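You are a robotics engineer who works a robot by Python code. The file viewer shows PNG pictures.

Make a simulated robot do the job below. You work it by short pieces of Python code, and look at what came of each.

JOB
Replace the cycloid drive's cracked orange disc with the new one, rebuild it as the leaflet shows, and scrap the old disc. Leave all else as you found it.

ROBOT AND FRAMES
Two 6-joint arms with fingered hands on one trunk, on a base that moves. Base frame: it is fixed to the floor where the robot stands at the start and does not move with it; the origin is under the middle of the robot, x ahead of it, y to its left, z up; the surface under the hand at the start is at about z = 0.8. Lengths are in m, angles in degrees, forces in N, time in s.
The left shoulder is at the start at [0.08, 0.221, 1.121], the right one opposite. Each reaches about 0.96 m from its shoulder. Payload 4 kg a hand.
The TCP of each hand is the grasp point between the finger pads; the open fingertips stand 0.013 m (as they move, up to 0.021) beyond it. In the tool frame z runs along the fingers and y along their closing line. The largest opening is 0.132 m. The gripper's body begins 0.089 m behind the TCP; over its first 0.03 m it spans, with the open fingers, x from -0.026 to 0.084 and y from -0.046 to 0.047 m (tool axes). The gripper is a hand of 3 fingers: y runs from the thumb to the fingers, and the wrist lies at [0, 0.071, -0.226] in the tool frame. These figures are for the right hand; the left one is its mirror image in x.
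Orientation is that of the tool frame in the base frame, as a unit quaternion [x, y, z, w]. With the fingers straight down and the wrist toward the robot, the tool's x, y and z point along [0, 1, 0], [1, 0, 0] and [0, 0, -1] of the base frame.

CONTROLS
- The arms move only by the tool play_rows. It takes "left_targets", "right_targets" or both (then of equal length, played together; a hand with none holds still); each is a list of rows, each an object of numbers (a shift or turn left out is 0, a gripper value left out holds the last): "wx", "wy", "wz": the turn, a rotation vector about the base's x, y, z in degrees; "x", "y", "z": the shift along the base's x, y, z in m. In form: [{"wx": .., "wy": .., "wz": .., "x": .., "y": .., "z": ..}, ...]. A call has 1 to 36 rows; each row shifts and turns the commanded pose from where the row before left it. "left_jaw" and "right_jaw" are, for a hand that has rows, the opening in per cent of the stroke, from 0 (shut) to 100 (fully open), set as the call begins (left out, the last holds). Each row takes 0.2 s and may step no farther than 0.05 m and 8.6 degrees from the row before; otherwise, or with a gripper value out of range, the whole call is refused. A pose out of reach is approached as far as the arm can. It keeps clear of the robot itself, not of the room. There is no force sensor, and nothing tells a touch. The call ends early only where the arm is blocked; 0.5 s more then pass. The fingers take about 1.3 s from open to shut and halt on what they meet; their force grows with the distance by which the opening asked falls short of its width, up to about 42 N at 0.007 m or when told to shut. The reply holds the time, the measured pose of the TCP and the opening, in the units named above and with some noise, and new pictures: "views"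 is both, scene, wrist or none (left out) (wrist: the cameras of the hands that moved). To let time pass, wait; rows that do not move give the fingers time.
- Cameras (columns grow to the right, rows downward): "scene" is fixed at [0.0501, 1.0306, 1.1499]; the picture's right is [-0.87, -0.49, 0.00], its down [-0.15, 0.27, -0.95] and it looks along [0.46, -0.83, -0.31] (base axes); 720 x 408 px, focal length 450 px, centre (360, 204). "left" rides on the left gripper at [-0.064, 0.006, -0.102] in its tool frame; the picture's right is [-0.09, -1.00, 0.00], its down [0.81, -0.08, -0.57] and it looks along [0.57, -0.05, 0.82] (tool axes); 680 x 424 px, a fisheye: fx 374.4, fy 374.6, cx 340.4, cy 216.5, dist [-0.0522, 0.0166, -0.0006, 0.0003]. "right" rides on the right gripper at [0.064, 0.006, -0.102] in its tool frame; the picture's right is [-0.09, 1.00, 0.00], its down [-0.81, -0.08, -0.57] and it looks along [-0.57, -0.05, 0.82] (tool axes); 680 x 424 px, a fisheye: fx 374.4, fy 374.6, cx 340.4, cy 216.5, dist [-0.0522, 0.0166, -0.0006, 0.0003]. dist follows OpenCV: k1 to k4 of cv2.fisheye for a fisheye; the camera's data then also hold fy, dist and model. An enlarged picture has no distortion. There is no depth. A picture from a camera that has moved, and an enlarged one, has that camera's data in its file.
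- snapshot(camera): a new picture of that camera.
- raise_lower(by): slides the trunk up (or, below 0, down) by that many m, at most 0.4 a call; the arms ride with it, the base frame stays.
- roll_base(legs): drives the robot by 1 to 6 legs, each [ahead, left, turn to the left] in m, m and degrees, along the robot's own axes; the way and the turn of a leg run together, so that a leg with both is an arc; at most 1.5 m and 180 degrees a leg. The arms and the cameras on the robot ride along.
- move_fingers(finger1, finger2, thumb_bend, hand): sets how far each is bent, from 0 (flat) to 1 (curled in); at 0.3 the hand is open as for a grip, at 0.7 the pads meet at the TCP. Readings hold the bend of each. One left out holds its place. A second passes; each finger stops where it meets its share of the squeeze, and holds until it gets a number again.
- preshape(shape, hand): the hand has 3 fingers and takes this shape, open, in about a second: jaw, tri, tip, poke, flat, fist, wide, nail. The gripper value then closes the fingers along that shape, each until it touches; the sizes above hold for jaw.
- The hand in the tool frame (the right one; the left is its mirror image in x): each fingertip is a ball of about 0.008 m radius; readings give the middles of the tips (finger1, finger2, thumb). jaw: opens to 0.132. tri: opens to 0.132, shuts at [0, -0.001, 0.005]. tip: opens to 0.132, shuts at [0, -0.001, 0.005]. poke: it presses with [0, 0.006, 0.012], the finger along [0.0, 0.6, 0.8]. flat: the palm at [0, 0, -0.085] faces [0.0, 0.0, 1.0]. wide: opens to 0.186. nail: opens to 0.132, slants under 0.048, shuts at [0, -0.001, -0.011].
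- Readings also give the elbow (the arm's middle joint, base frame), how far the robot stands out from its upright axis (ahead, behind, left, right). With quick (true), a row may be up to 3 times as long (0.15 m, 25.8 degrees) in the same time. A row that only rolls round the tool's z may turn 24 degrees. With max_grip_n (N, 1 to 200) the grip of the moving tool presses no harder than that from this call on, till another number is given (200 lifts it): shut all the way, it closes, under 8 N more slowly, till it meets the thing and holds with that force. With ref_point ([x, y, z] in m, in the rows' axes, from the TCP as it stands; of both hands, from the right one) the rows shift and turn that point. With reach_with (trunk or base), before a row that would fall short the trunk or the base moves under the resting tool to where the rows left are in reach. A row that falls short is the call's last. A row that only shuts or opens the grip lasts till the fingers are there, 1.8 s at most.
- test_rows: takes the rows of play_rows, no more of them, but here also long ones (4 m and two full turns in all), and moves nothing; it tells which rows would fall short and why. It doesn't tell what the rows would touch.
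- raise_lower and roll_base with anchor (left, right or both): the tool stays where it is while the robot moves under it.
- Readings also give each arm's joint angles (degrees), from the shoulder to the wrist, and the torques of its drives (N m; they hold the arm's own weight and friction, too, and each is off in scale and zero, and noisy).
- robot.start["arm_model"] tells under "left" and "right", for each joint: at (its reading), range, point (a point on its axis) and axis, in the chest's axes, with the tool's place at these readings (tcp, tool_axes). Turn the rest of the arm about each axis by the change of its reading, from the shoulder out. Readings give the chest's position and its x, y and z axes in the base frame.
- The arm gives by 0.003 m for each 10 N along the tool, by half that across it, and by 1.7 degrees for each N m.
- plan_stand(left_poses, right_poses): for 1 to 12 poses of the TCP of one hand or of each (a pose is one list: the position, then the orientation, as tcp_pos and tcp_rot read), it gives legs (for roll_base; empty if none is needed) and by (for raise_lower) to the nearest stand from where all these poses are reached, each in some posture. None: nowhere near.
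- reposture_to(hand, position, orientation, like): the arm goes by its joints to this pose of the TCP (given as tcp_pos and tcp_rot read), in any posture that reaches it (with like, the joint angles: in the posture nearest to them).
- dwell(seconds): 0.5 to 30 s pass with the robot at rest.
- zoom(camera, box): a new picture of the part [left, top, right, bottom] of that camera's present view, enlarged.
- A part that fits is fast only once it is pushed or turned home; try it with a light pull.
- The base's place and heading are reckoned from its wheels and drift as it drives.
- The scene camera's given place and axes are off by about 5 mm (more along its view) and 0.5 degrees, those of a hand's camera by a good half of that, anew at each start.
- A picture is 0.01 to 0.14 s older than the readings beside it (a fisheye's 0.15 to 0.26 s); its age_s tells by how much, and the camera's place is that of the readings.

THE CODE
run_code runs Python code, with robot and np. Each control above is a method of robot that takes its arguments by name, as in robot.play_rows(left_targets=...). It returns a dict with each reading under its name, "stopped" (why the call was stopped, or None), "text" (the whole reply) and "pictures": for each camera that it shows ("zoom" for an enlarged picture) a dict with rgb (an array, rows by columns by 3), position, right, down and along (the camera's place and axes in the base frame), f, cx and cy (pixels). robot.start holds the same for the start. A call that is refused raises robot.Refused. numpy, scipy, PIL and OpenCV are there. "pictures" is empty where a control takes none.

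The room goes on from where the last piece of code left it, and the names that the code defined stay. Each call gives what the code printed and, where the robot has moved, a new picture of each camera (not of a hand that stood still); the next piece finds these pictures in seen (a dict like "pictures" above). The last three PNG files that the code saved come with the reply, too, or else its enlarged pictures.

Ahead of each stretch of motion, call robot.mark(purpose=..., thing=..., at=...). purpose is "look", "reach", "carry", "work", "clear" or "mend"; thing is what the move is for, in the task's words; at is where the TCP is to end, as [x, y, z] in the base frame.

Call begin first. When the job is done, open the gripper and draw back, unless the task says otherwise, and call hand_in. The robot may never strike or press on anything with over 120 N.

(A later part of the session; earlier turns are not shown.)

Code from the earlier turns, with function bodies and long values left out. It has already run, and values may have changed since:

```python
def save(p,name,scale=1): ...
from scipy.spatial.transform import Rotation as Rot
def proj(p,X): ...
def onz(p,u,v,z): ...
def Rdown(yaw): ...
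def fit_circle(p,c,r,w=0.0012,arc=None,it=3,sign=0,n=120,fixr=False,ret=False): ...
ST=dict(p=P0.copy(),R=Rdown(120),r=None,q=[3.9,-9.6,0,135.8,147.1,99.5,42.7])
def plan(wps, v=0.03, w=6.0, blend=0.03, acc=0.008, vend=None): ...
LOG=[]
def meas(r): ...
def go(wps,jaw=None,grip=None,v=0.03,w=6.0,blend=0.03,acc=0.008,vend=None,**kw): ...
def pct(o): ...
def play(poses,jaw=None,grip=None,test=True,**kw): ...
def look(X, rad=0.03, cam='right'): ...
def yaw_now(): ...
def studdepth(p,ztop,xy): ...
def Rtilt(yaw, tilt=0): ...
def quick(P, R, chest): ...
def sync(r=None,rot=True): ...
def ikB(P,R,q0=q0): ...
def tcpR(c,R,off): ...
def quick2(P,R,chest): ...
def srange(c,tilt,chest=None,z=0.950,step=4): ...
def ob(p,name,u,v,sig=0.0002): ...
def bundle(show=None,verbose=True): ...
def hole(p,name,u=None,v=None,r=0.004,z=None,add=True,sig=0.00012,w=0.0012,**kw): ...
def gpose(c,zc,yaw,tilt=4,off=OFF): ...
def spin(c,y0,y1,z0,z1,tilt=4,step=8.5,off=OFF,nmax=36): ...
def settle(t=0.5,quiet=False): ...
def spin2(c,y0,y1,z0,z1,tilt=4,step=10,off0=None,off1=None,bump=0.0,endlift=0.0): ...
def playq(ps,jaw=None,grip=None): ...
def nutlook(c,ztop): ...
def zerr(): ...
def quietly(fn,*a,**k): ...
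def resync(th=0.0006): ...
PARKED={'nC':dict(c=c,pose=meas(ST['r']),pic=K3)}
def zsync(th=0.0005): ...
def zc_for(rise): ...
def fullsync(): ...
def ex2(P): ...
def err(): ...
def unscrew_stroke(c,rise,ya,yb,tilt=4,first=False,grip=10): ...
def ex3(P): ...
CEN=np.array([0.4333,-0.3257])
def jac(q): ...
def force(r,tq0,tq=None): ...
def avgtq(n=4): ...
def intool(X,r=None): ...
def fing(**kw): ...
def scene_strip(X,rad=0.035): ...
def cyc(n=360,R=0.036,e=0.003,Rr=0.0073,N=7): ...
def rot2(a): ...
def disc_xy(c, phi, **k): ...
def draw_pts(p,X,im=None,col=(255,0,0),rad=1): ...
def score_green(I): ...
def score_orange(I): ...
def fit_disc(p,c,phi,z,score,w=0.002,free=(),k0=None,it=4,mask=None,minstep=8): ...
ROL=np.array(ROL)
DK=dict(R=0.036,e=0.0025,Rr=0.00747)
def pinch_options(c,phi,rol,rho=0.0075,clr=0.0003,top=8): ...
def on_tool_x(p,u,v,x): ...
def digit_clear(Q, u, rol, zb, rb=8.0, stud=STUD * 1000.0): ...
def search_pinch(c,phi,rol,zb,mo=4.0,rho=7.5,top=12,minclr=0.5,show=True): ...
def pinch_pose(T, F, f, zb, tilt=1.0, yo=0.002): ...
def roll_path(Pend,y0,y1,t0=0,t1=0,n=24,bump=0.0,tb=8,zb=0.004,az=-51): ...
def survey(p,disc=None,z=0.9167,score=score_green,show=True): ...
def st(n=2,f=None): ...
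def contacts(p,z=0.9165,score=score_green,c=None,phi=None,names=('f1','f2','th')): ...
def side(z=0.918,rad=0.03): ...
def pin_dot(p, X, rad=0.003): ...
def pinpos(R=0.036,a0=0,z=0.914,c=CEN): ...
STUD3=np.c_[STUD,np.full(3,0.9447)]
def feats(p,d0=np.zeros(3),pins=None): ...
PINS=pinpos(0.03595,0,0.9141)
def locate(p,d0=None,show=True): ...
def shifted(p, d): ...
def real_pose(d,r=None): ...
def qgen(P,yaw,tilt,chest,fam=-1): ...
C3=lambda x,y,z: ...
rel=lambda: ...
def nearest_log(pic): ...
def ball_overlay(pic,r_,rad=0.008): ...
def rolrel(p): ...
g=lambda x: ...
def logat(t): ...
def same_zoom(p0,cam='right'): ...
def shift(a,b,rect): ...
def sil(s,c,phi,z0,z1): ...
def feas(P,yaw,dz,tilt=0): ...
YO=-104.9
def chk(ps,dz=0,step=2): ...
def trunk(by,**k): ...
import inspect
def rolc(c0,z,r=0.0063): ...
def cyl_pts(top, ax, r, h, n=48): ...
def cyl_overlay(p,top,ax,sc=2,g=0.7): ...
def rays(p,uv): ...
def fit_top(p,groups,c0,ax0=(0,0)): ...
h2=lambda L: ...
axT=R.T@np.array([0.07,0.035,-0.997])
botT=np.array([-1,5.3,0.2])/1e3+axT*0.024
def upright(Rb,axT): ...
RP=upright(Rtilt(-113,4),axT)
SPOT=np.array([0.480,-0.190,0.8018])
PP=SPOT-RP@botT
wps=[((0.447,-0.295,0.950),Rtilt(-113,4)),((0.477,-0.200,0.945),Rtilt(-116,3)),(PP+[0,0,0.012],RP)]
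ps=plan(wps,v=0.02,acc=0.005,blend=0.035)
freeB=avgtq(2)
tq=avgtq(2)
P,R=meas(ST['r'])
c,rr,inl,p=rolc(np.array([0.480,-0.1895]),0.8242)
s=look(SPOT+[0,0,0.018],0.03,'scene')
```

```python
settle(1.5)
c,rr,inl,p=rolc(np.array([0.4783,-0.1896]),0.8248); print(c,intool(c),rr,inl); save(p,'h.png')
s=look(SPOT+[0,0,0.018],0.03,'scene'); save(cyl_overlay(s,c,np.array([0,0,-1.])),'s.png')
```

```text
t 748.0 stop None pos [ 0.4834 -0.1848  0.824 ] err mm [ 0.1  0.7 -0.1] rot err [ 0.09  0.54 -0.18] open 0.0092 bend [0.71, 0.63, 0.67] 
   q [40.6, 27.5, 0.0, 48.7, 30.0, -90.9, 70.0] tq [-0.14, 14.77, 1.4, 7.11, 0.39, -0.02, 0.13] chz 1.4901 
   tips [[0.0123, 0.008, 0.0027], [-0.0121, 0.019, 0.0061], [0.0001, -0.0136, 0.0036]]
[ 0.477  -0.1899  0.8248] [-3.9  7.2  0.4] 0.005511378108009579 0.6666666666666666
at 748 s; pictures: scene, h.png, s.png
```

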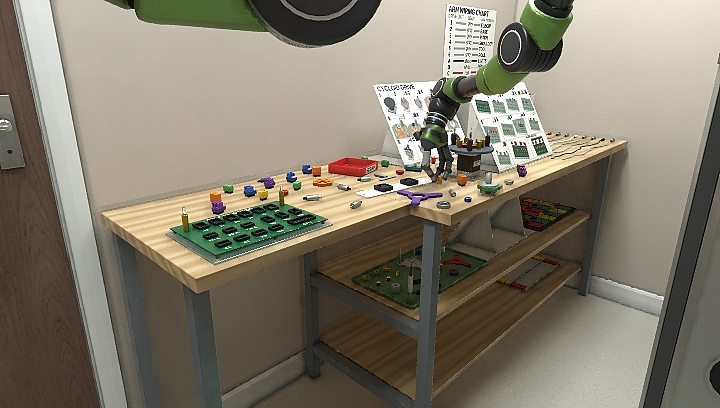

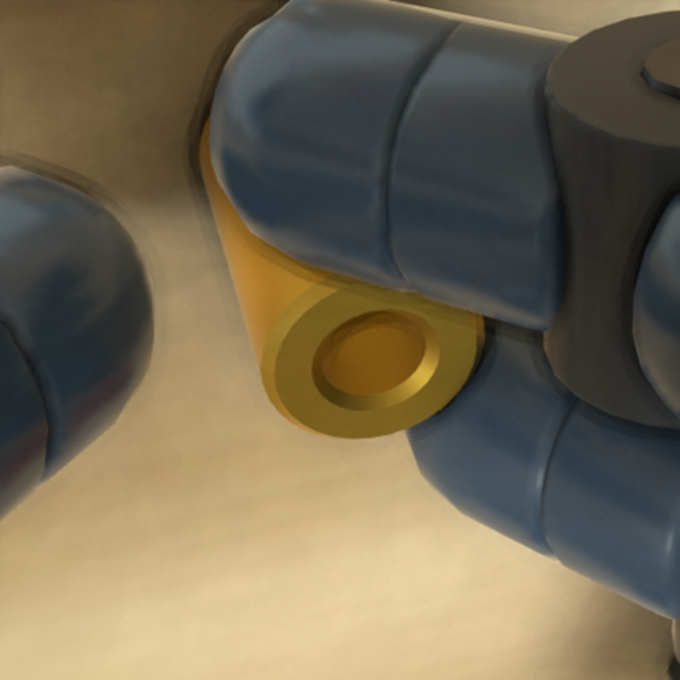

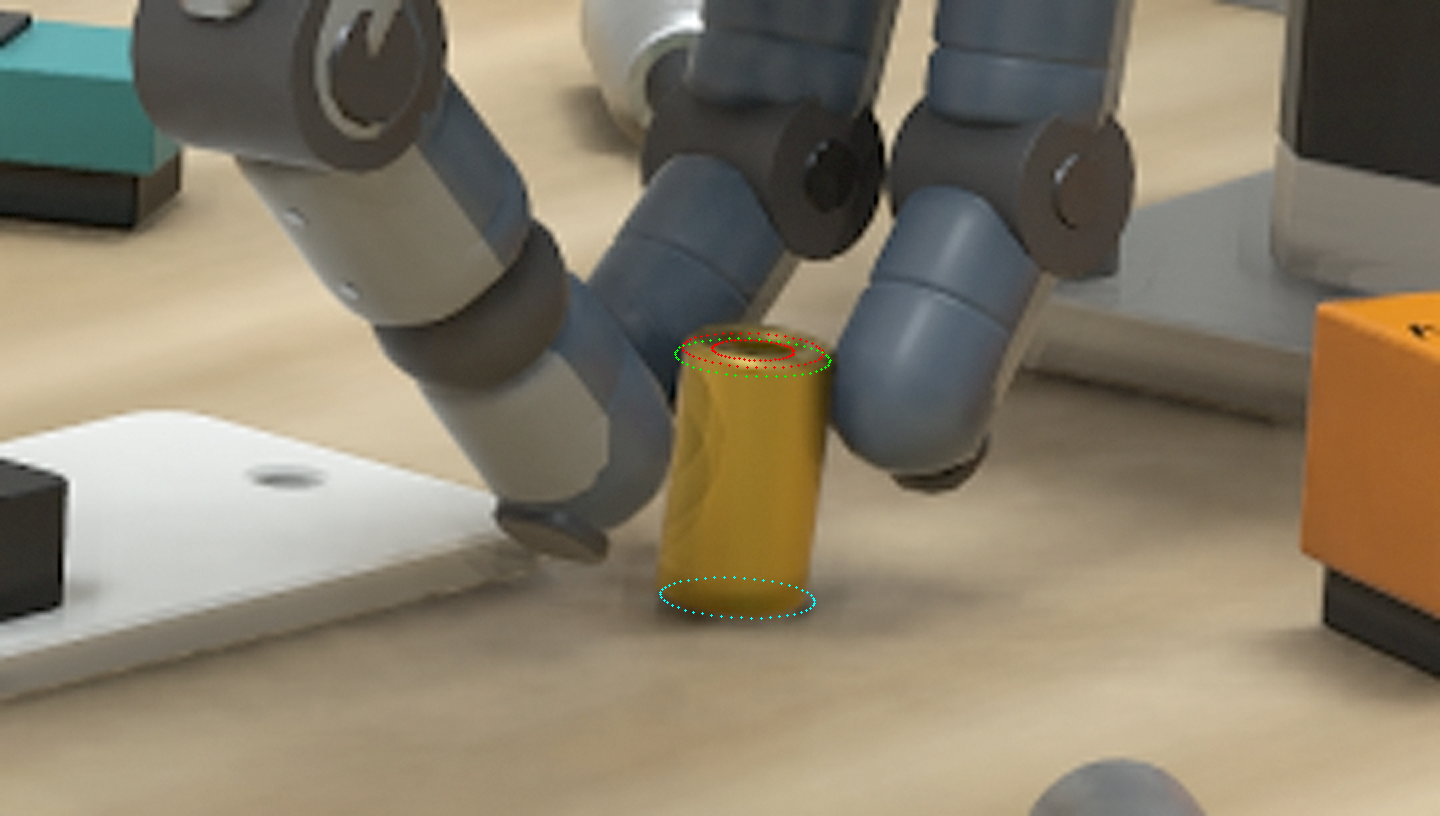

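```python
fing(finger2=0.56)
settle(1.0)
c,rr,inl,p=rolc(np.array([0.477,-0.1899]),0.8245); print(c,intool(c),rr,inl); save(p,'h.png')
s=look(SPOT+[0,0,0.018],0.03,'scene'); save(cyl_overlay(s,c,np.array([0,0,-1.])),'s.png')
```

```text
t 749.4 stop None pos [ 0.4834 -0.1848  0.8241] err mm [0.1 0.7 0. ] rot err [ 0.09  0.54 -0.18] open 0.023 bend [0.65, 0.58, 0.63] 
   q [40.6, 27.5, 0.0, 48.7, 30.0, -90.9, 70.1] tq [0.15, 14.81, 1.13, 7.02, 0.39, 0.03, 0.08] chz 1.4901 
   tips [[0.0118, 0.0178, 0.0039], [-0.0129, 0.0275, 0.0072], [0.0006, -0.0197, 0.0034]]
t 750.4 stop None pos [ 0.4834 -0.1848  0.824 ] err mm [ 0.1  0.7 -0.1] rot err [ 0.09  0.54 -0.18] open 0.0266 bend [0.62, 0.56, 0.64] 
   q [40.6, 27.5, 0.0, 48.7, 30.0, -90.9, 70.1] tq [0.12, 14.57, 1.48, 7.0, 0.4, 0.03, 0.1] chz 1.4901 
   tips [[0.0119, 0.0207, 0.0058], [-0.0122, 0.0307, 0.006], [0.0001, -0.0189, 0.0044]]
[ 0.4767 -0.1914  0.8245] [-3.6  8.7  0.8] 0.005731143819176934 0.575
at 750 s; pictures: scene, right, h.png, s.png
```

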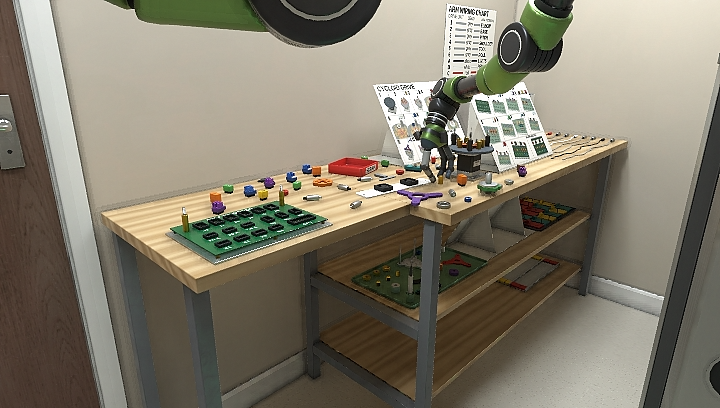

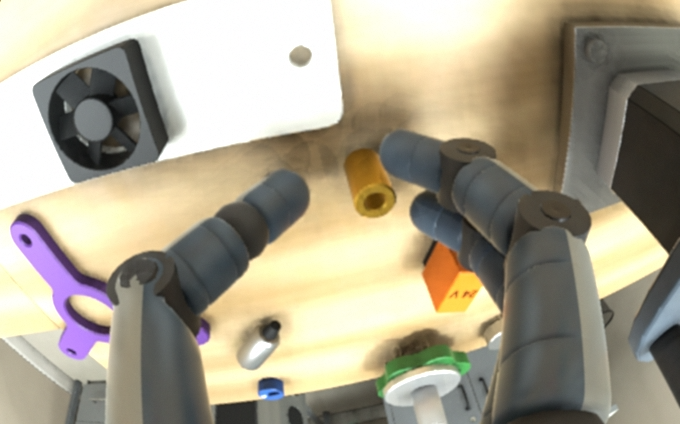

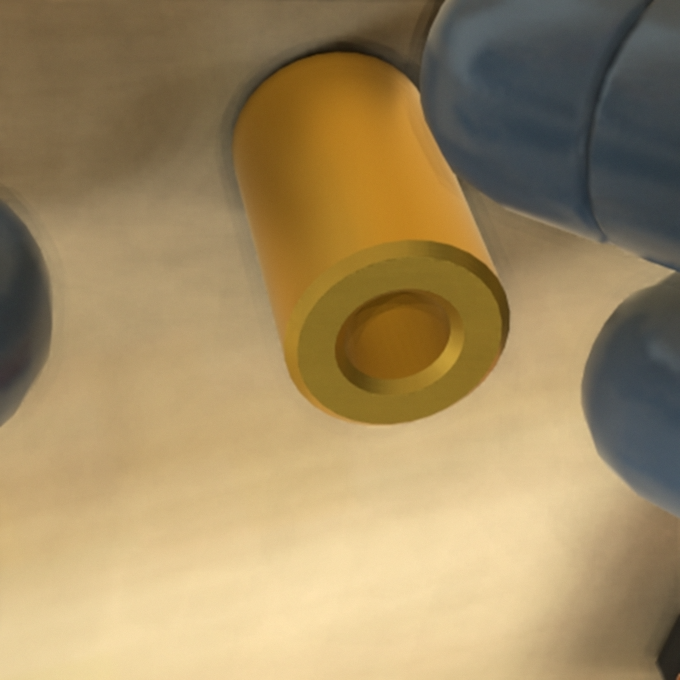

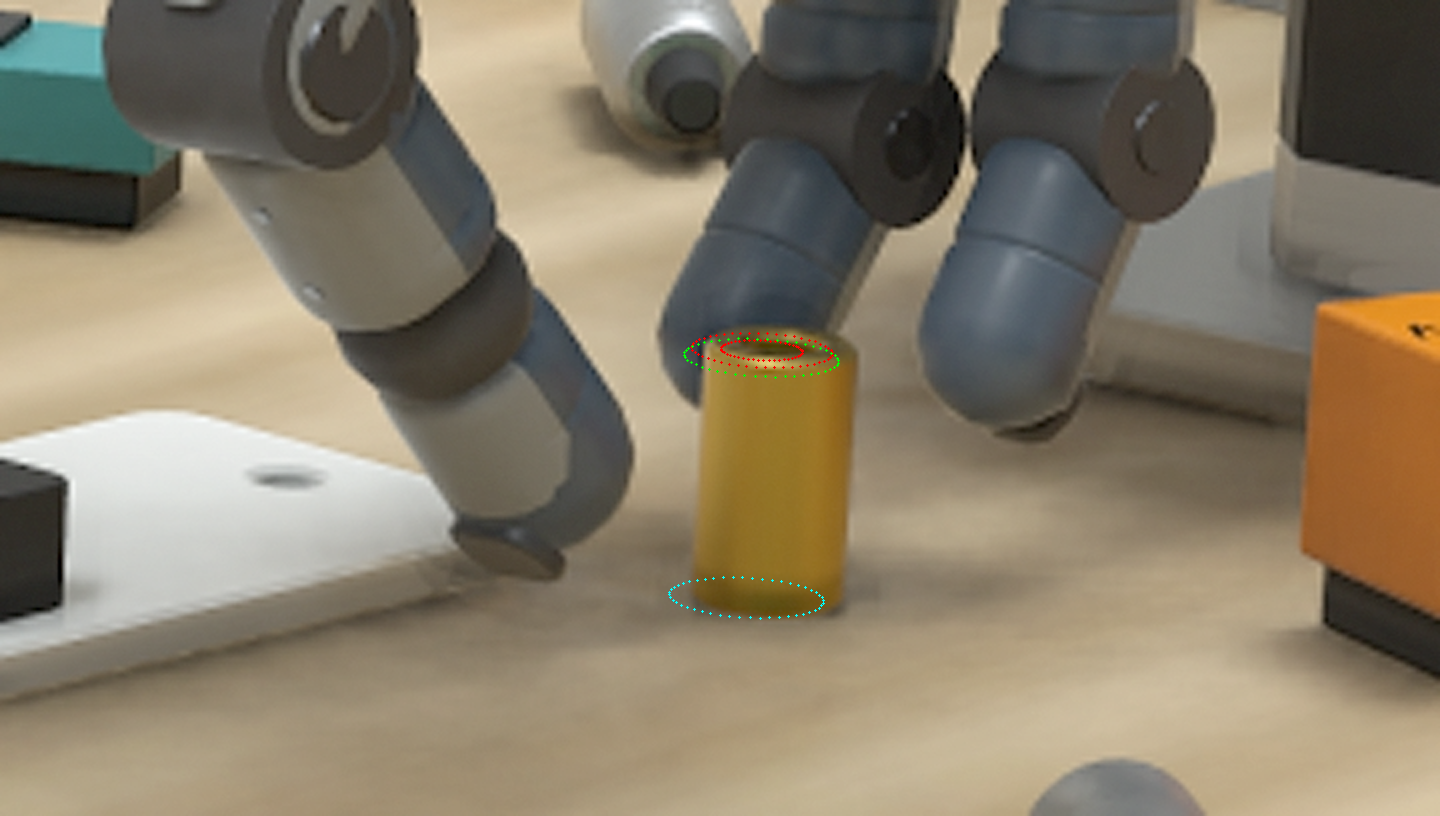

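```python
c,rr,inl,p=rolc(np.array([0.4750,-0.1925]),0.8245); print(c,intool(c),rr,inl)
for z_ in (0.8235,0.8245,0.8255):
    c2,rr2,inl2=fit_circle(p,onz(p,*proj(p,c)[0],z_),0.00635,w=0.0008); print(z_,c2,rr2,inl2)
PARKED['roller']=c.copy()
for i in list(range(159,178))+list(range(292,304)):
    p_,R_,r_=LOG[i]; t=np.array(r_['right_fingertips'])*1e3; P,R=meas(r_)
    yaw=np.degrees(np.arctan2(R[1,1],R[0,1])); tl=np.degrees(np.arcsin(R[2,1]))
    print(i,r_['clock'],r_['right_shape'],r_['right_opening'],t.round(1).tolist(),((P-np.r_[CEN,0])*1e3).round(1),round(yaw),round(tl,1))
```

```text
[ 0.4747 -0.1936  0.8245] [-4.6 11.5  1.3] 0.0065081331432813375 0.825
0.8235 [ 0.4738 -0.1933  0.8235] 0.006483414045377547 0.8583333333333333
0.8245 [ 0.4747 -0.1935  0.8245] 0.006478140212840034 0.85
0.8255 [ 0.4755 -0.1937  0.8255] 0.006463611327736634 0.8583333333333333
159 393.1 nail 0.1297 [[11.6, 73.4, 4.7], [-12.0, 72.8, 4.8], [-0.3, -73.7, 3.5]] [ -0.5  -3.1 977.6] 105 0.2
160 395.3 nail 0.0433 [[11.6, 29.3, -10.7], [-12.0, 30.2, -11.2], [-0.4, -31.0, -12.4]] [ -0.5  -3.1 977.6] 105 0.2
161 395.8 nail 0.0445 [[11.6, 29.3, -10.7], [-12.0, 30.2, -11.2], [-0.4, -31.0, -12.4]] [ -0.5  -3.1 977.6] 105 0.2
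162 398.0 nail 0.0389 [[12.5, 27.9, -10.0], [-12.5, 27.3, -11.1], [1.2, -27.8, -11.9]] [ -0.3  -3.1 934. ] 73 -0.1
163 398.5 nail 0.0389 [[12.5, 27.9, -10.0], [-12.5, 27.3, -11.1], [1.2, -27.8, -11.9]] [ -0.5  -3.  933.9] 73 -0.1
164 400.7 nail 0.0389 [[12.5, 27.9, -10.0], [-12.5, 27.3, -11.1], [1.2, -27.8, -11.9]] [ -0.8  -0.5 922.1] 73 0.0
165 401.2 nail 0.0389 [[12.5, 27.9, -10.0], [-12.5, 27.3, -11.1], [1.2, -27.8, -11.9]] [ -0.9  -0.6 922.2] 73 -0.1
166 401.9 nail 0.0389 [[12.5, 27.9, -10.0], [-12.5, 27.3, -11.1], [1.2, -27.8, -11.9]] [ -0.8  -0.3 919.7] 73 0.0
167 402.4 nail 0.0389 [[12.5, 27.9, -10.0], [-12.5, 27.3, -11.1], [1.2, -27.8, -11.9]] [ -0.8  -0.4 919.7] 73 -0.1
168 403.8 nail 0.0258 [[11.6, 18.9, -11.6], [-12.3, 18.9, -11.0], [-0.2, -21.1, -13.6]] [ -0.4  -0.4 921.3] 73 -0.1
169 404.4 nail 0.0251 [[11.6, 18.9, -11.6], [-12.3, 18.9, -11.0], [-0.2, -21.1, -13.6]] [ -0.3  -0.2 921.1] 73 -0.1
170 405.6 nail 0.0237 [[11.6, 18.9, -11.6], [-12.3, 18.9, -11.0], [-0.2, -21.1, -13.6]] [ -0.8  -0.3 924.8] 73 -0.1
171 406.2 nail 0.0233 [[11.6, 18.9, -11.6], [-12.3, 18.9, -11.0], [-0.2, -21.1, -13.6]] [ -0.6  -0.5 924.8] 73 -0.1
172 407.4 nail 0.0233 [[11.6, 18.9, -11.6], [-12.3, 18.9, -11.0], [-0.2, -21.1, -13.6]] [  0.7  -0.7 930.4] 73 -0.1
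173 407.9 nail 0.0233 [[11.6, 18.9, -11.6], [-12.3, 18.9, -11.0], [-0.2, -21.1, -13.6]] [  0.7  -0.8 930.6] 73 -0.1
174 410.7 nail 0.0236 [[11.6, 18.9, -11.6], [-11.8, 19.9, -10.6], [0.2, -20.0, -13.3]] [  0.   -0.8 942.2] 73 0.0
175 412.9 nail 0.0236 [[11.6, 18.9, -11.6], [-11.8, 19.9, -10.6], [0.2, -20.0, -13.3]] [ -0.8   0.3 963.6] 73 -0.1
176 418.7 nail 0.0236 [[11.6, 18.9, -11.6], [-11.8, 19.9, -10.6], [0.2, -20.0, -13.3]] [-37.7 337.2 812.1] 73 -0.1
177 420.1 nail 0.0236 [[11.6, 18.9, -11.6], [-11.8, 19.9, -10.6], [0.2, -20.0, -13.3]] [-38.  336.3 802.5] 73 -0.1
292 667.4 jaw 0.0497 [[12.0, 30.0, 4.9], [-12.4, 32.0, 5.1], [-0.1, -36.1, 4.9]] [-104.1  164.9  834.2] 49 -2.9
293 670.3 jaw 0.0651 [[12.2, 41.4, 5.2], [-11.5, 39.4, 4.9], [-0.5, -42.6, 3.6]] [-106.1  163.4  875.5] 50 -0.1
294 675.1 nail 0.0256 [[11.9, 20.6, -11.1], [-11.1, 21.2, -11.2], [0.4, -22.5, -12.5]] [  0.4   2.1 944.4] 50 -0.1
295 678.6 nail 0.0176 [[12.1, 16.9, -9.7], [-12.8, 17.3, -10.6], [0.0, -17.8, -11.4]] [ -1.4  -2.7 909.2] 50 -0.2
296 680.2 nail 0.0179 [[12.1, 16.9, -9.7], [-12.8, 17.3, -10.6], [-0.3, -18.3, -13.3]] [ -4.7   1.4 909.6] 49 -0.4
297 681.4 nail 0.0175 [[12.1, 16.9, -9.7], [-12.8, 17.3, -10.6], [0.6, -17.8, -12.1]] [ -3.6  -0.4 910.8] 49 -0.3
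298 683.3 nail 0.0047 [[12.4, 9.9, -11.2], [-11.7, 13.2, -9.6], [-0.1, -9.9, -12.4]] [ -3.1   0.1 910.5] 49 -0.2
299 685.5 nail 0.0042 [[12.6, 9.2, -10.6], [-12.1, 11.7, -9.1], [0.8, -11.5, -12.1]] [ -0.5  -0.2 925.3] 49 -0.2
300 691.3 nail 0.0038 [[12.2, 8.7, -10.3], [-12.1, 11.7, -9.1], [-0.9, -10.0, -11.2]] [-79.9 260.4 806.1] 49 -0.2
301 692.4 nail 0.0038 [[12.2, 8.7, -10.3], [-12.1, 11.7, -9.1], [-0.9, -10.0, -11.2]] [-80.2 261.3 804.6] 49 -0.2
302 695.3 nail 0.0216 [[11.3, 19.3, -10.1], [-12.7, 19.1, -9.7], [0.0, -20.0, -12.4]] [-78.7 260.4 856.1] 49 -0.1
303 701.5 nail 0.0496 [[11.6, 31.8, -10.3], [-11.7, 32.1, -10.0], [0.8, -33.4, -10.9]] [  -1.9   -6.  1041. ] -105 0.2
at 750 s; pictures: 1665_zoom.png
```

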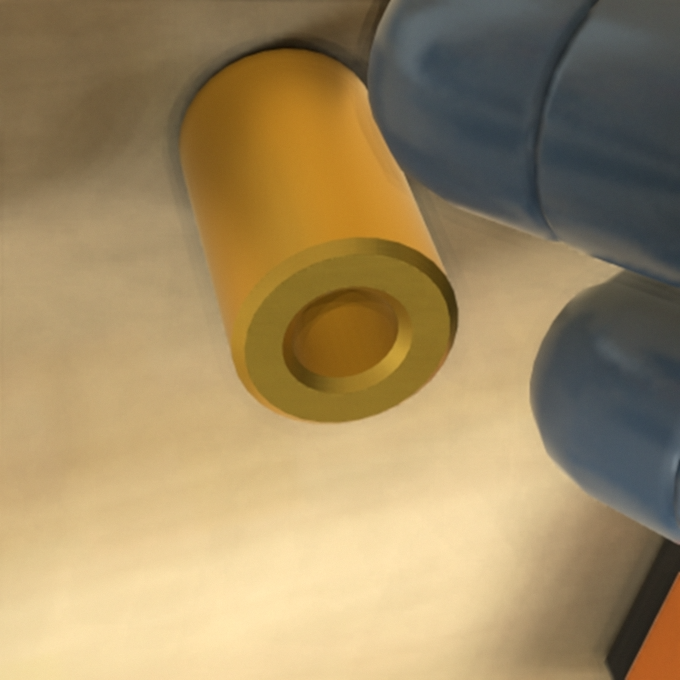

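```python
PARKED['roller']=np.array([0.4758,-0.1938,0.826])
P1=ST['p'].copy()
robot.mark(purpose='reach',thing='cracked orange disc',at=[float(x) for x in C3(-0.5,-3.5,897)])
wps=[(P1+[0,-0.001,0.045],None),((0.476,-0.205,0.945),Rtilt(-118,0)),(C3(12,35,950),Rtilt(-116,0)),(C3(-0.5,-3.5,945),Rtilt(YO,0)),(C3(-0.5,-3.5,936),Rtilt(YO,0))]
ps=plan(wps,v=0.025,acc=0.006,blend=0.03); print(len(ps),chk(ps))
play(ps,jaw=pct(0.058),grip=10); settle(1.0)
p=look(np.array([CEN[0],CEN[1],0.915]),0.06); d=locate(p); save(p,'h.png')
s=look(np.array([CEN[0],CEN[1],0.925]),0.05,'scene'); save((255*(s['rgb']/255.)**0.6).astype(np.uint8),'s.png',2)
```

```text
15 [(49, -91, 0.0), (56, -96, 0.0), (66, -102, 0.0), (72, -107, 0.0), (68, -109, 0.0), (59, -110, 0.0), (47, -112, 0.0), (42, -110, 0.0), (42, -110, 0.0)]
t 753.7 stop None pos [ 0.4322 -0.3312  0.9345] err mm [-0.6 -2.  -1.5] rot err [0.13 0.1  0.08] open 0.0576 bend [0.54, 0.54, 0.48] 
   q [56.9, 41.5, 0.0, 42.5, 30.5, -110.6, 51.8] tq [-0.25, 17.93, 1.34, 7.5, 0.52, -0.09, 0.05] chz 1.4901 
   tips [[0.0116, 0.0367, -0.004], [-0.0118, 0.0372, -0.0036], [-0.0001, -0.0376, -0.0054]]
t 754.7 stop None pos [ 0.4324 -0.3308  0.9343] err mm [-0.4 -1.6 -1.7] rot err [0.01 0.11 0.08] open 0.0576 bend [0.54, 0.54, 0.48] 
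   q [56.8, 41.4, 0.0, 42.6, 30.6, -110.6, 51.9] tq [-0.09, 18.16, 1.38, 7.05, 0.45, -0.11, 0.1] chz 1.4901 
   tips [[0.0116, 0.0367, -0.004], [-0.0118, 0.0372, -0.0036], [-0.0001, -0.0376, -0.0054]]
locate [ 0.78 -1.01 -1.45] ['p0', 'p1', 'p3', 'p4', 'p5', 's0', 's1', 's2'] rms 0.14
at 755 s; pictures: scene, right, h.png, s.png
```

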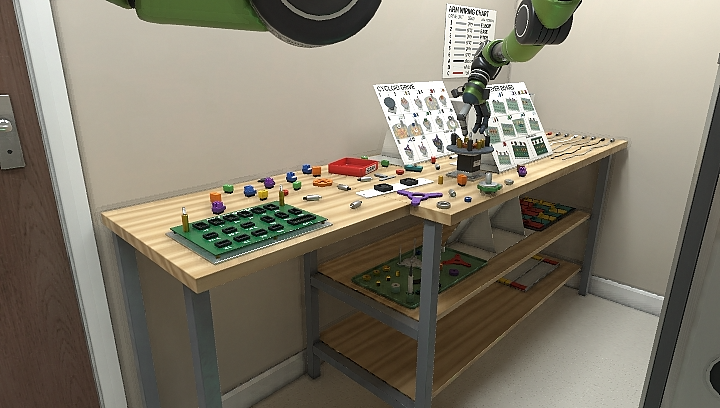

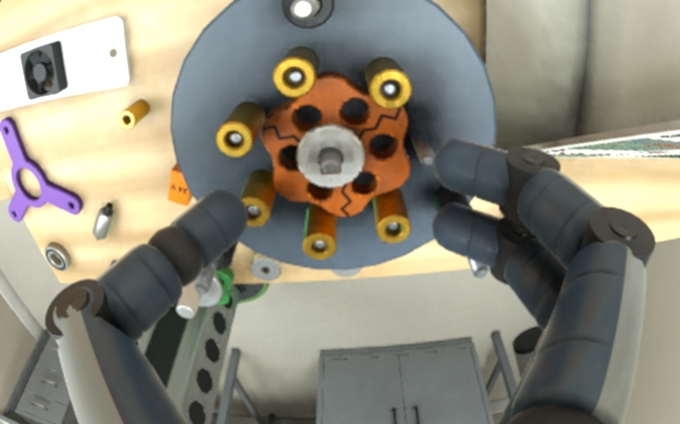

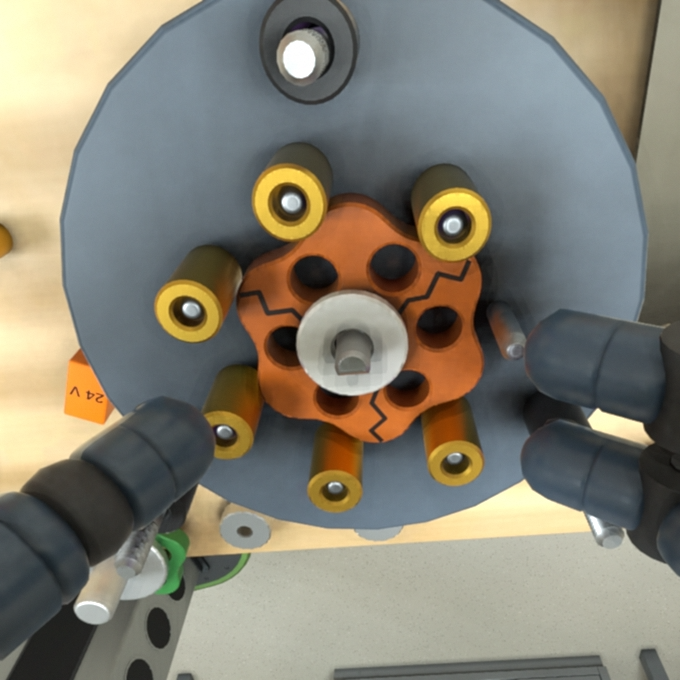

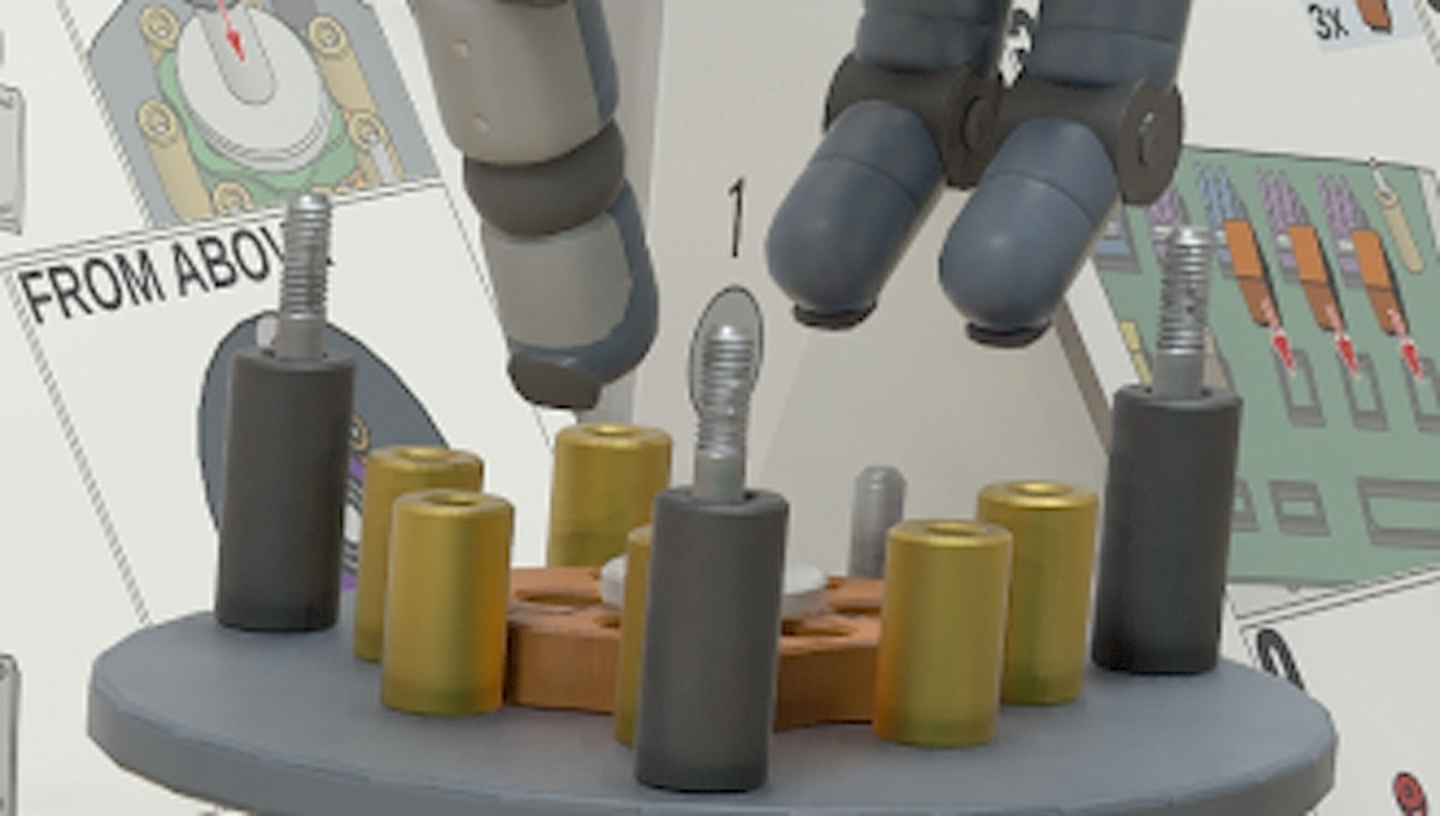

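```python
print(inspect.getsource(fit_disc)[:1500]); print(DK)
ps_=shifted(p,d)
o=fit_disc(ps_,np.array([CEN[0]-0.0004,CEN[1]-0.0024]),78,0.9037,score_orange,0.002,k0=DK); print(o)
rol,ok,dm=survey(ps_)
print(((rol[:,:2]-CEN)*1e3).round(1))
```

```text
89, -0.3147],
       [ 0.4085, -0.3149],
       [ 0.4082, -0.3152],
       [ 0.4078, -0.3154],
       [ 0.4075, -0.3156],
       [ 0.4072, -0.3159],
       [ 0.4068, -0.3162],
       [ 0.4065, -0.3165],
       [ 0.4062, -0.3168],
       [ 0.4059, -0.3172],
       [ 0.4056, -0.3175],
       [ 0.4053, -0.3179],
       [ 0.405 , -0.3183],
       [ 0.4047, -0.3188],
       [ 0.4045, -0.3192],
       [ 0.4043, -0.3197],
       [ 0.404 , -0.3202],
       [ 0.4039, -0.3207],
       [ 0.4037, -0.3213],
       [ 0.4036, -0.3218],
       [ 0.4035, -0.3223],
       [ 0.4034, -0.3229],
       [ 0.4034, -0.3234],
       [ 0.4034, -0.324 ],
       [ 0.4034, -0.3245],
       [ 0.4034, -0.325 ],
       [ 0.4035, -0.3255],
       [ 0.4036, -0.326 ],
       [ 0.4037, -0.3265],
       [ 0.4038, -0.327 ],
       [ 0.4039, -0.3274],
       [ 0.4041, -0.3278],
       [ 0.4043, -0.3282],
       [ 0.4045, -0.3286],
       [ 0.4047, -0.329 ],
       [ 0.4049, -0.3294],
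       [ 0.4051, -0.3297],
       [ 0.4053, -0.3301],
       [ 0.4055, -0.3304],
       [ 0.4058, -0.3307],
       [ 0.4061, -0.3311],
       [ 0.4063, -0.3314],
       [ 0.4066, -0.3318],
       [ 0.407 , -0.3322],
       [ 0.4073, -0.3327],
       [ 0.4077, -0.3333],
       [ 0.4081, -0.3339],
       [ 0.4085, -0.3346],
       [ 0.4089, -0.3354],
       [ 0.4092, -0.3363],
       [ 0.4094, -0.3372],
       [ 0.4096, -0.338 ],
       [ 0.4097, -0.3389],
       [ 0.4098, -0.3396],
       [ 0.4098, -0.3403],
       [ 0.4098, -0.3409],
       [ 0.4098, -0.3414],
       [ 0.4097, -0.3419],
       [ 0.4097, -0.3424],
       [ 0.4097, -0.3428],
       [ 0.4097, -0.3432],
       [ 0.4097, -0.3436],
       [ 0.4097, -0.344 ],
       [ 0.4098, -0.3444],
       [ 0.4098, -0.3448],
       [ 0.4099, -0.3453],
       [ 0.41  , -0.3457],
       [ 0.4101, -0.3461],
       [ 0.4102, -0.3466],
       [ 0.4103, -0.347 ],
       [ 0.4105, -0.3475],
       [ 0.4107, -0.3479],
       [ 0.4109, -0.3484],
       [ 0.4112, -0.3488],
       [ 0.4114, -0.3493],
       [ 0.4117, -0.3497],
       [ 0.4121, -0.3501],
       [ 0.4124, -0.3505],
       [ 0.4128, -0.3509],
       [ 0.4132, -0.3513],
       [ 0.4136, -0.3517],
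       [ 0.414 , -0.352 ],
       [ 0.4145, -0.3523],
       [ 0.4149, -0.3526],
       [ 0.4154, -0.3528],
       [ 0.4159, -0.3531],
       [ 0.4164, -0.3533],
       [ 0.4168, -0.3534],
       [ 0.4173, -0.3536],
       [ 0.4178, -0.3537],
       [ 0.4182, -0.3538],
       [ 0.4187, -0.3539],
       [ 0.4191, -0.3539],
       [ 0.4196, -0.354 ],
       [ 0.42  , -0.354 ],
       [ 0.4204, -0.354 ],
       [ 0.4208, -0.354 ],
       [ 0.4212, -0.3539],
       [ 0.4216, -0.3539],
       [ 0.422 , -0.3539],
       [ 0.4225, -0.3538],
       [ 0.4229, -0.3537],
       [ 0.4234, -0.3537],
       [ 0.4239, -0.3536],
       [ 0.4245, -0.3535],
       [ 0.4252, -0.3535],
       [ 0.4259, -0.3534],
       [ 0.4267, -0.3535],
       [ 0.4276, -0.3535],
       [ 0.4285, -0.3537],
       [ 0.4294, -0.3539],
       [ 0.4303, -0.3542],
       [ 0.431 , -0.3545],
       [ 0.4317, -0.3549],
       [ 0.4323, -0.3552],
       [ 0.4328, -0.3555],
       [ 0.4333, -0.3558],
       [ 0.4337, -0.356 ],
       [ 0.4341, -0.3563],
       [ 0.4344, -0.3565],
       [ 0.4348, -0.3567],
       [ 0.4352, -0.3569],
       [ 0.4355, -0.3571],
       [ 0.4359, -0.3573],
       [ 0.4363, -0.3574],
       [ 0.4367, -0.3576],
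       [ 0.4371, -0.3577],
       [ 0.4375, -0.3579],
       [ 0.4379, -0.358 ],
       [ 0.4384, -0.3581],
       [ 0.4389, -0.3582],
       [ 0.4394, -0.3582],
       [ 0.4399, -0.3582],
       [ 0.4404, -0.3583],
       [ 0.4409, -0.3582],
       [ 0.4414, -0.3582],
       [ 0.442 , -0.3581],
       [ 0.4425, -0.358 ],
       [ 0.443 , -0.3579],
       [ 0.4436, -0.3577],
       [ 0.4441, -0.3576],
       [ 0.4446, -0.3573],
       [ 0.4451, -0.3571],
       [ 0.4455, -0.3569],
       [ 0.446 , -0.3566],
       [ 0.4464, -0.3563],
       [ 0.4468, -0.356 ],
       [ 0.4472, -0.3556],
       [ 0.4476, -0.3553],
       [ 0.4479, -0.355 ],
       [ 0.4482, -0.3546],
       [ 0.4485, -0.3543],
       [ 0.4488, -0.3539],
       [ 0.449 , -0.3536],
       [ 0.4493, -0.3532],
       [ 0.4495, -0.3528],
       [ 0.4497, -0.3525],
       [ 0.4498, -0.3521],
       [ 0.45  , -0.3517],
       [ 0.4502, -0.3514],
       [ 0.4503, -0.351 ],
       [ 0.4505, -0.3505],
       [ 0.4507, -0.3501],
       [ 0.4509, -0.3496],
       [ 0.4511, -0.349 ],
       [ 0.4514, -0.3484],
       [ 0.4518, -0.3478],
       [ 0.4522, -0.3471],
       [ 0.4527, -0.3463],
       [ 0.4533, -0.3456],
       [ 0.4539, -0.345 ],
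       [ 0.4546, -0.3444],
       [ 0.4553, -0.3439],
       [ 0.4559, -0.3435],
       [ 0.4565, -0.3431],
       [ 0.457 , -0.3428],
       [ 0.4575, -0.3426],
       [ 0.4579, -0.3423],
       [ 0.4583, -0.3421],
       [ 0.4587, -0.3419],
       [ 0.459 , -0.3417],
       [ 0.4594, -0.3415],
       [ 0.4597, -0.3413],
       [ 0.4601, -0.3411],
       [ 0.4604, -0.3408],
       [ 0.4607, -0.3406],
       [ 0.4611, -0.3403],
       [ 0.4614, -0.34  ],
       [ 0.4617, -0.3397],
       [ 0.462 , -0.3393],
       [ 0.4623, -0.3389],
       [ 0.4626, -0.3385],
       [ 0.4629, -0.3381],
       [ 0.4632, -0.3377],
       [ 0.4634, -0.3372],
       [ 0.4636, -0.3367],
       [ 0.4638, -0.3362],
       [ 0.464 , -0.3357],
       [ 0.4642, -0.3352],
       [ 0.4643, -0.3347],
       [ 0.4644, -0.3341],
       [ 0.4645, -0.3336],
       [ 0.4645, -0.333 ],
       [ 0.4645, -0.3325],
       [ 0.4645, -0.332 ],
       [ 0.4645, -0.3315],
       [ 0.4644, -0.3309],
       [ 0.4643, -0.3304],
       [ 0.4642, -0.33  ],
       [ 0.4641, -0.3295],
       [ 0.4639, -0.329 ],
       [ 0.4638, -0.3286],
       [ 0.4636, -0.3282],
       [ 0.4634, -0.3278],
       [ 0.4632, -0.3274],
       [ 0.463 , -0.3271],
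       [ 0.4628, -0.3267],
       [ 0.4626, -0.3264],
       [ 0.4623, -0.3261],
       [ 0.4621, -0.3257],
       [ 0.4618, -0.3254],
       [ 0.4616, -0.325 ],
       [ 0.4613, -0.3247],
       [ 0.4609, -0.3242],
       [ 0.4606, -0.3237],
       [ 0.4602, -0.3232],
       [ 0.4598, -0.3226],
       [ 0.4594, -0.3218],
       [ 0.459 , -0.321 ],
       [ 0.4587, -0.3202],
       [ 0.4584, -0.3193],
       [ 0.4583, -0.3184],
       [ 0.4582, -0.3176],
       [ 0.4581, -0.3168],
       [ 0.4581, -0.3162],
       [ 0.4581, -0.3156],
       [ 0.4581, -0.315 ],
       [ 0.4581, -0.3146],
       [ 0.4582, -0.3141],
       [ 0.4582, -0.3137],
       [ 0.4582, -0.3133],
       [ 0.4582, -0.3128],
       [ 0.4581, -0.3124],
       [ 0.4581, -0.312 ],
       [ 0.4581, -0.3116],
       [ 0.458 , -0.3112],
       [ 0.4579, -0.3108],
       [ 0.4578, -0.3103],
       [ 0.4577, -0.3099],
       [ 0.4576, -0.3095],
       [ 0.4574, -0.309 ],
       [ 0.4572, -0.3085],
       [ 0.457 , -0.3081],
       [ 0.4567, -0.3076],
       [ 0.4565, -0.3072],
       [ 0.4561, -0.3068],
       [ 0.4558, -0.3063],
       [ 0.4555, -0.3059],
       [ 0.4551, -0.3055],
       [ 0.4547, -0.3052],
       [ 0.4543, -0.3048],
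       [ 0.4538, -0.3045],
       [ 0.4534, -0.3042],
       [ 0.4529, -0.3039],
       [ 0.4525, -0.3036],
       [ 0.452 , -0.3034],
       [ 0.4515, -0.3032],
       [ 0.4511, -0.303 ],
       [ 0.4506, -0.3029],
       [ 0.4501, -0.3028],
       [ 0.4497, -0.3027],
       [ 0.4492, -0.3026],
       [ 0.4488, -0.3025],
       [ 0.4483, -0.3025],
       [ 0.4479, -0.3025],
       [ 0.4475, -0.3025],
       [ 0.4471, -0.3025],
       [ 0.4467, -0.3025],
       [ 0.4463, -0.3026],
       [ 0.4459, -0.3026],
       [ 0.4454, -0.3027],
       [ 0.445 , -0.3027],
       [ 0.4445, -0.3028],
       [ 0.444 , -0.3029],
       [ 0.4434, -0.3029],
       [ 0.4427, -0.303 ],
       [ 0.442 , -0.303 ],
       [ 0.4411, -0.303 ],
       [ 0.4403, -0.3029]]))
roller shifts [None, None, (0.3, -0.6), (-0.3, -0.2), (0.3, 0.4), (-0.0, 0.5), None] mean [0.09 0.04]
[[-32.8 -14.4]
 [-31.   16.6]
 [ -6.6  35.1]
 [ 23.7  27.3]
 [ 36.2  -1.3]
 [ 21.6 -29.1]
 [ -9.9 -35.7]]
at 755 s; pictures: none, as the robot has not moved
```

```python
print([ (type(x), np.shape(x)) for x in o]); print([x for x in o[:-1]])
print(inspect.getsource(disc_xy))
oc,ophi=np.array(o[0][:2]),o[1]
B=disc_xy(oc,ophi,**DK)
def ballstop(B,Pxy,yaw,lat,sgn,r=0.008):
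    R=Rdown(yaw); L=(B[:,:2]-Pxy)@R[:2,:2]; dx=L[:,0]-lat; m=np.abs(dx)<r
    return sgn*np.max(sgn*L[m,1]+np.sqrt(r*r-dx[m]**2))
gapc=(ROL[2][:2]+ROL[3][:2])/2; gapc=(PINS[2][:2]+PINS[3][:2])/2; print('gap',((gapc-CEN)*1e3).round(1))
for yaw in (-105,-103,-101):
    R=Rdown(yaw); Pxy=oc+R[:2,0]*((gapc-oc)@R[:2,0])
    f1,f2,th=ballstop(B,Pxy,yaw,0.0118,1),ballstop(B,Pxy,yaw,-0.0118,1),ballstop(B,Pxy,yaw,0,-1)
    mid=((f1+f2)/2+th)/2; Pc=Pxy+R[:2,1]*mid
    print(yaw,((Pc-CEN)*1e3).round(2),np.round([f1*1e3,f2*1e3,th*1e3],1),'studC',((STUD3[2][:2]-Pc)@R[:2,:2]*1e3).round(1),'studA',((STUD3[0][:2]-Pc)@R[:2,:2]*1e3).round(1),'disc',((oc-Pc)@R[:2,:2]*1e3).round(1),[ (int(feas(np.r_[Pc,z],yaw,0)[0][3]),round(feas(np.r_[Pc,z],yaw,0)[1]*1e3,1)) for z in (0.893,0.897)])
```

```text
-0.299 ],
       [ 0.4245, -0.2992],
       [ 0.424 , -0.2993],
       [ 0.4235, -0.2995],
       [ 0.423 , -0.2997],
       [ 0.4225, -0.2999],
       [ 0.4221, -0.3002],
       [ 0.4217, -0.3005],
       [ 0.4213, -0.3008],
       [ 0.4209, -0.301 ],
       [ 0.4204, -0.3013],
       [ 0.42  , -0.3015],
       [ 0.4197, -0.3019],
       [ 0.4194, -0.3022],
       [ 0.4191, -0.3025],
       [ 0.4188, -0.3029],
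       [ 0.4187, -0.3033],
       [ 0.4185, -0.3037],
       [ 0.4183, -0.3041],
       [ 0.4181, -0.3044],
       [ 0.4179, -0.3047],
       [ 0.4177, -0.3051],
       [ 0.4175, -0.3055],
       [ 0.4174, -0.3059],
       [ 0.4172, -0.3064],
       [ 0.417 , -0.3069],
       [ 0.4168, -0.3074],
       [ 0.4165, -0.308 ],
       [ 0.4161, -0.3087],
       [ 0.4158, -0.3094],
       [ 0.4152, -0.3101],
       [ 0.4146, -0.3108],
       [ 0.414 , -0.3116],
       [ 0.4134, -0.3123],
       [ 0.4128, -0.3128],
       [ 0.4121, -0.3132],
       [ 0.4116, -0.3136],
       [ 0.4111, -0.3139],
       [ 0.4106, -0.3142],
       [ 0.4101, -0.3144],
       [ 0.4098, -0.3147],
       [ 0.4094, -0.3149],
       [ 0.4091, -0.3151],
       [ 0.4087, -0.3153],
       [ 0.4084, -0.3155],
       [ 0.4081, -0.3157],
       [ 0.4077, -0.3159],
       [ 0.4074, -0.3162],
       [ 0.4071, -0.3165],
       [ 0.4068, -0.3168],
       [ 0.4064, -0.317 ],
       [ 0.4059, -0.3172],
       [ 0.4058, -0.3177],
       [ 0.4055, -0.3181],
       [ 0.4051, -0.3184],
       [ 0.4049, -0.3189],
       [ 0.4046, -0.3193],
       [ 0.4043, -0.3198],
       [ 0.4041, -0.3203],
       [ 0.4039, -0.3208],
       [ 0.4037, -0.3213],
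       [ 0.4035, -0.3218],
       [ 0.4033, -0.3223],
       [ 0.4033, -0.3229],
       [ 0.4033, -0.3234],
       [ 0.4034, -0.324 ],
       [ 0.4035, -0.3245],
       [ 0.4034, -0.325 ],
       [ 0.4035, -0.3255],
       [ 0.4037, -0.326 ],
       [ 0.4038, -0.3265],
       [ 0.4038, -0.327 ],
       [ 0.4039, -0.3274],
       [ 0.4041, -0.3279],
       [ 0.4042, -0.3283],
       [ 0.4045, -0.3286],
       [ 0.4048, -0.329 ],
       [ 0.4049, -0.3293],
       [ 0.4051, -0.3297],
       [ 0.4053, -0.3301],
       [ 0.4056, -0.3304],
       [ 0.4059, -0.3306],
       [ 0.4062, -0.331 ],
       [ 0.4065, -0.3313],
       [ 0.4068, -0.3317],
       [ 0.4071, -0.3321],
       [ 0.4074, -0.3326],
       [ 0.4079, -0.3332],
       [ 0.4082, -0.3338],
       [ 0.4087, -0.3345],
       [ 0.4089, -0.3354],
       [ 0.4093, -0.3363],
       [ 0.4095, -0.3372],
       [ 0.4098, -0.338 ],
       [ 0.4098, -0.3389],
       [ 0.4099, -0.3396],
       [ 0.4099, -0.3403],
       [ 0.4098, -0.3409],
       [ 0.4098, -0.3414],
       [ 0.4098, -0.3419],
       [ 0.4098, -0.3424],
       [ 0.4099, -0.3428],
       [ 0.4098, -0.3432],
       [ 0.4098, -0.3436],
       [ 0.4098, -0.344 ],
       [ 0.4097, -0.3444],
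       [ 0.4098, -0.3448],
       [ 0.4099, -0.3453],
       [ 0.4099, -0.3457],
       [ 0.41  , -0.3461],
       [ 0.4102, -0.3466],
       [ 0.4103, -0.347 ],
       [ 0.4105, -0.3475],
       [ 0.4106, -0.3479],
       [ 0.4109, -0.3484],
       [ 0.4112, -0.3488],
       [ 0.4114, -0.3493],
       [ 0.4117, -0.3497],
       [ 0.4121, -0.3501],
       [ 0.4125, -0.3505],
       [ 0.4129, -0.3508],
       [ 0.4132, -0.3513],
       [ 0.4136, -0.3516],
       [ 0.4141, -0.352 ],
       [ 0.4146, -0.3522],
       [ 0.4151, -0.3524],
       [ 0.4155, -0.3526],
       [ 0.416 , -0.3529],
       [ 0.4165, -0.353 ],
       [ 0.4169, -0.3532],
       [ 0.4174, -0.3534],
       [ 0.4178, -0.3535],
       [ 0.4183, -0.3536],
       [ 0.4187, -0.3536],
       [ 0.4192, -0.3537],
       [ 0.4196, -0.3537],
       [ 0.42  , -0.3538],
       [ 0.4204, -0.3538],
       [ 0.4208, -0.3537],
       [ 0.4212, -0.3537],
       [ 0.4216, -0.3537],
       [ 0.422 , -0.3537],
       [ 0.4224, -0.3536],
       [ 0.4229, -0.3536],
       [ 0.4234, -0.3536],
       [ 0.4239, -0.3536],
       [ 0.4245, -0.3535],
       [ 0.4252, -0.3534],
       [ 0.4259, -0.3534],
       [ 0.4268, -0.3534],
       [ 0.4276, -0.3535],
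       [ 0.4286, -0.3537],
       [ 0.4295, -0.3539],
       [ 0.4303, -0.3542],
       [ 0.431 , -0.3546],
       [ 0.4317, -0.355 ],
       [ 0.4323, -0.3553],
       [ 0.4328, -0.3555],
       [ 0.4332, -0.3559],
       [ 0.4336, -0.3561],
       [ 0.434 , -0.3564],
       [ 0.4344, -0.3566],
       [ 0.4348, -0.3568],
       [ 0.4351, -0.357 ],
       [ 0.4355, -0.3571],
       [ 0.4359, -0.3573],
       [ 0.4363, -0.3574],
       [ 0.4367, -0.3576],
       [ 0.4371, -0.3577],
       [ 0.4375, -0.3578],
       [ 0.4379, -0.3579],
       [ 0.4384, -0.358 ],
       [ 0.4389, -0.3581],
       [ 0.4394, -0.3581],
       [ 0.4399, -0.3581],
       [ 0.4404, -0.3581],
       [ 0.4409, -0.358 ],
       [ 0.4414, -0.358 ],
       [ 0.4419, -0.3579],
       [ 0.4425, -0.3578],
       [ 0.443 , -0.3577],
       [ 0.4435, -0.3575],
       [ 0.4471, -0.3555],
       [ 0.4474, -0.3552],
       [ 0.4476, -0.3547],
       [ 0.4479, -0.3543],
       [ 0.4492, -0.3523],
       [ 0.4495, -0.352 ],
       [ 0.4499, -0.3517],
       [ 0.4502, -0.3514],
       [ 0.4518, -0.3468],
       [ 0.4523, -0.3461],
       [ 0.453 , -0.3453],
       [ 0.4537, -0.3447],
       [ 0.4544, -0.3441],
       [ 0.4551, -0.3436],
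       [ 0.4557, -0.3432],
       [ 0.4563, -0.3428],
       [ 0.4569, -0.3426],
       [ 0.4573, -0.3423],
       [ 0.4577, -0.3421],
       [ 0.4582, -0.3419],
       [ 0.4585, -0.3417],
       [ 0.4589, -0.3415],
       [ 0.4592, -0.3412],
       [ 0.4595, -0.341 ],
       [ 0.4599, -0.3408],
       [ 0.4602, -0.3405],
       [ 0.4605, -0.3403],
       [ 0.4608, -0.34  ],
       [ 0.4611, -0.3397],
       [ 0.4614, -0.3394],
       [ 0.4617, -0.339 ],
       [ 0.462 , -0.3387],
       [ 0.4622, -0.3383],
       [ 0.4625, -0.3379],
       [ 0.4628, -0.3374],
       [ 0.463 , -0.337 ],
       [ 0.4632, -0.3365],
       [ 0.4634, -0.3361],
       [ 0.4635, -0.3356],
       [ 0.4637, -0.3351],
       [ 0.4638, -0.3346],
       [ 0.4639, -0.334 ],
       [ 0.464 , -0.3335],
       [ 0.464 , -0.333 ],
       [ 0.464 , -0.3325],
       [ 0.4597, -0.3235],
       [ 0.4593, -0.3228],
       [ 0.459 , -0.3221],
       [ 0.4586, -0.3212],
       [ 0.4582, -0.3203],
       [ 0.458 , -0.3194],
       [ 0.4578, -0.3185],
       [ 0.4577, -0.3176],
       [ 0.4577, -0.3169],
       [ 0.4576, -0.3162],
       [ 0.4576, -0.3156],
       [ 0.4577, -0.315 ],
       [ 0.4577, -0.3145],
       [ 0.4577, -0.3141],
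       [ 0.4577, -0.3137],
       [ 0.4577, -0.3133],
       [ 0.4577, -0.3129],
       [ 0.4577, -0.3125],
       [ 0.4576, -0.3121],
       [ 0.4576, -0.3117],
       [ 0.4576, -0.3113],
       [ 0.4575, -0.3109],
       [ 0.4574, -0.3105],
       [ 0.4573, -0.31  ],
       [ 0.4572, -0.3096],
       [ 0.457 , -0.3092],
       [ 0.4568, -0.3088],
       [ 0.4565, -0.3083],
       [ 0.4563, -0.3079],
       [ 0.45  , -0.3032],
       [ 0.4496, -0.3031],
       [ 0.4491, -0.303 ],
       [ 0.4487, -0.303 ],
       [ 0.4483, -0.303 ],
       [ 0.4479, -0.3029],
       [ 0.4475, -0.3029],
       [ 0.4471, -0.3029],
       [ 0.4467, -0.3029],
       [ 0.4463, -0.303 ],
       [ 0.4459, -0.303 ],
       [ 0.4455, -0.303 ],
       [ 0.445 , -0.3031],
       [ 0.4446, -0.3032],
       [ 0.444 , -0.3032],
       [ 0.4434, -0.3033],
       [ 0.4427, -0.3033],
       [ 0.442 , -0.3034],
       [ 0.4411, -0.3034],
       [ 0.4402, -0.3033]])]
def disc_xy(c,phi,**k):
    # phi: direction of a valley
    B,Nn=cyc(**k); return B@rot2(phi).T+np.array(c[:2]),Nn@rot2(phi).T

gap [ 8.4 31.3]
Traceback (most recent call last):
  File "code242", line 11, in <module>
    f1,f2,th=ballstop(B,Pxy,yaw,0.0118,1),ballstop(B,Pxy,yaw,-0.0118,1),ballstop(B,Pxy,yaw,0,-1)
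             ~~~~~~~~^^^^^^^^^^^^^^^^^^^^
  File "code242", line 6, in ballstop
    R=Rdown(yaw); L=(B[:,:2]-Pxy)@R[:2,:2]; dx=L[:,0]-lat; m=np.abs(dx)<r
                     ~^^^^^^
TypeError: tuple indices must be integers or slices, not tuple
at 755 s; pictures: none, as the robot has not moved
```

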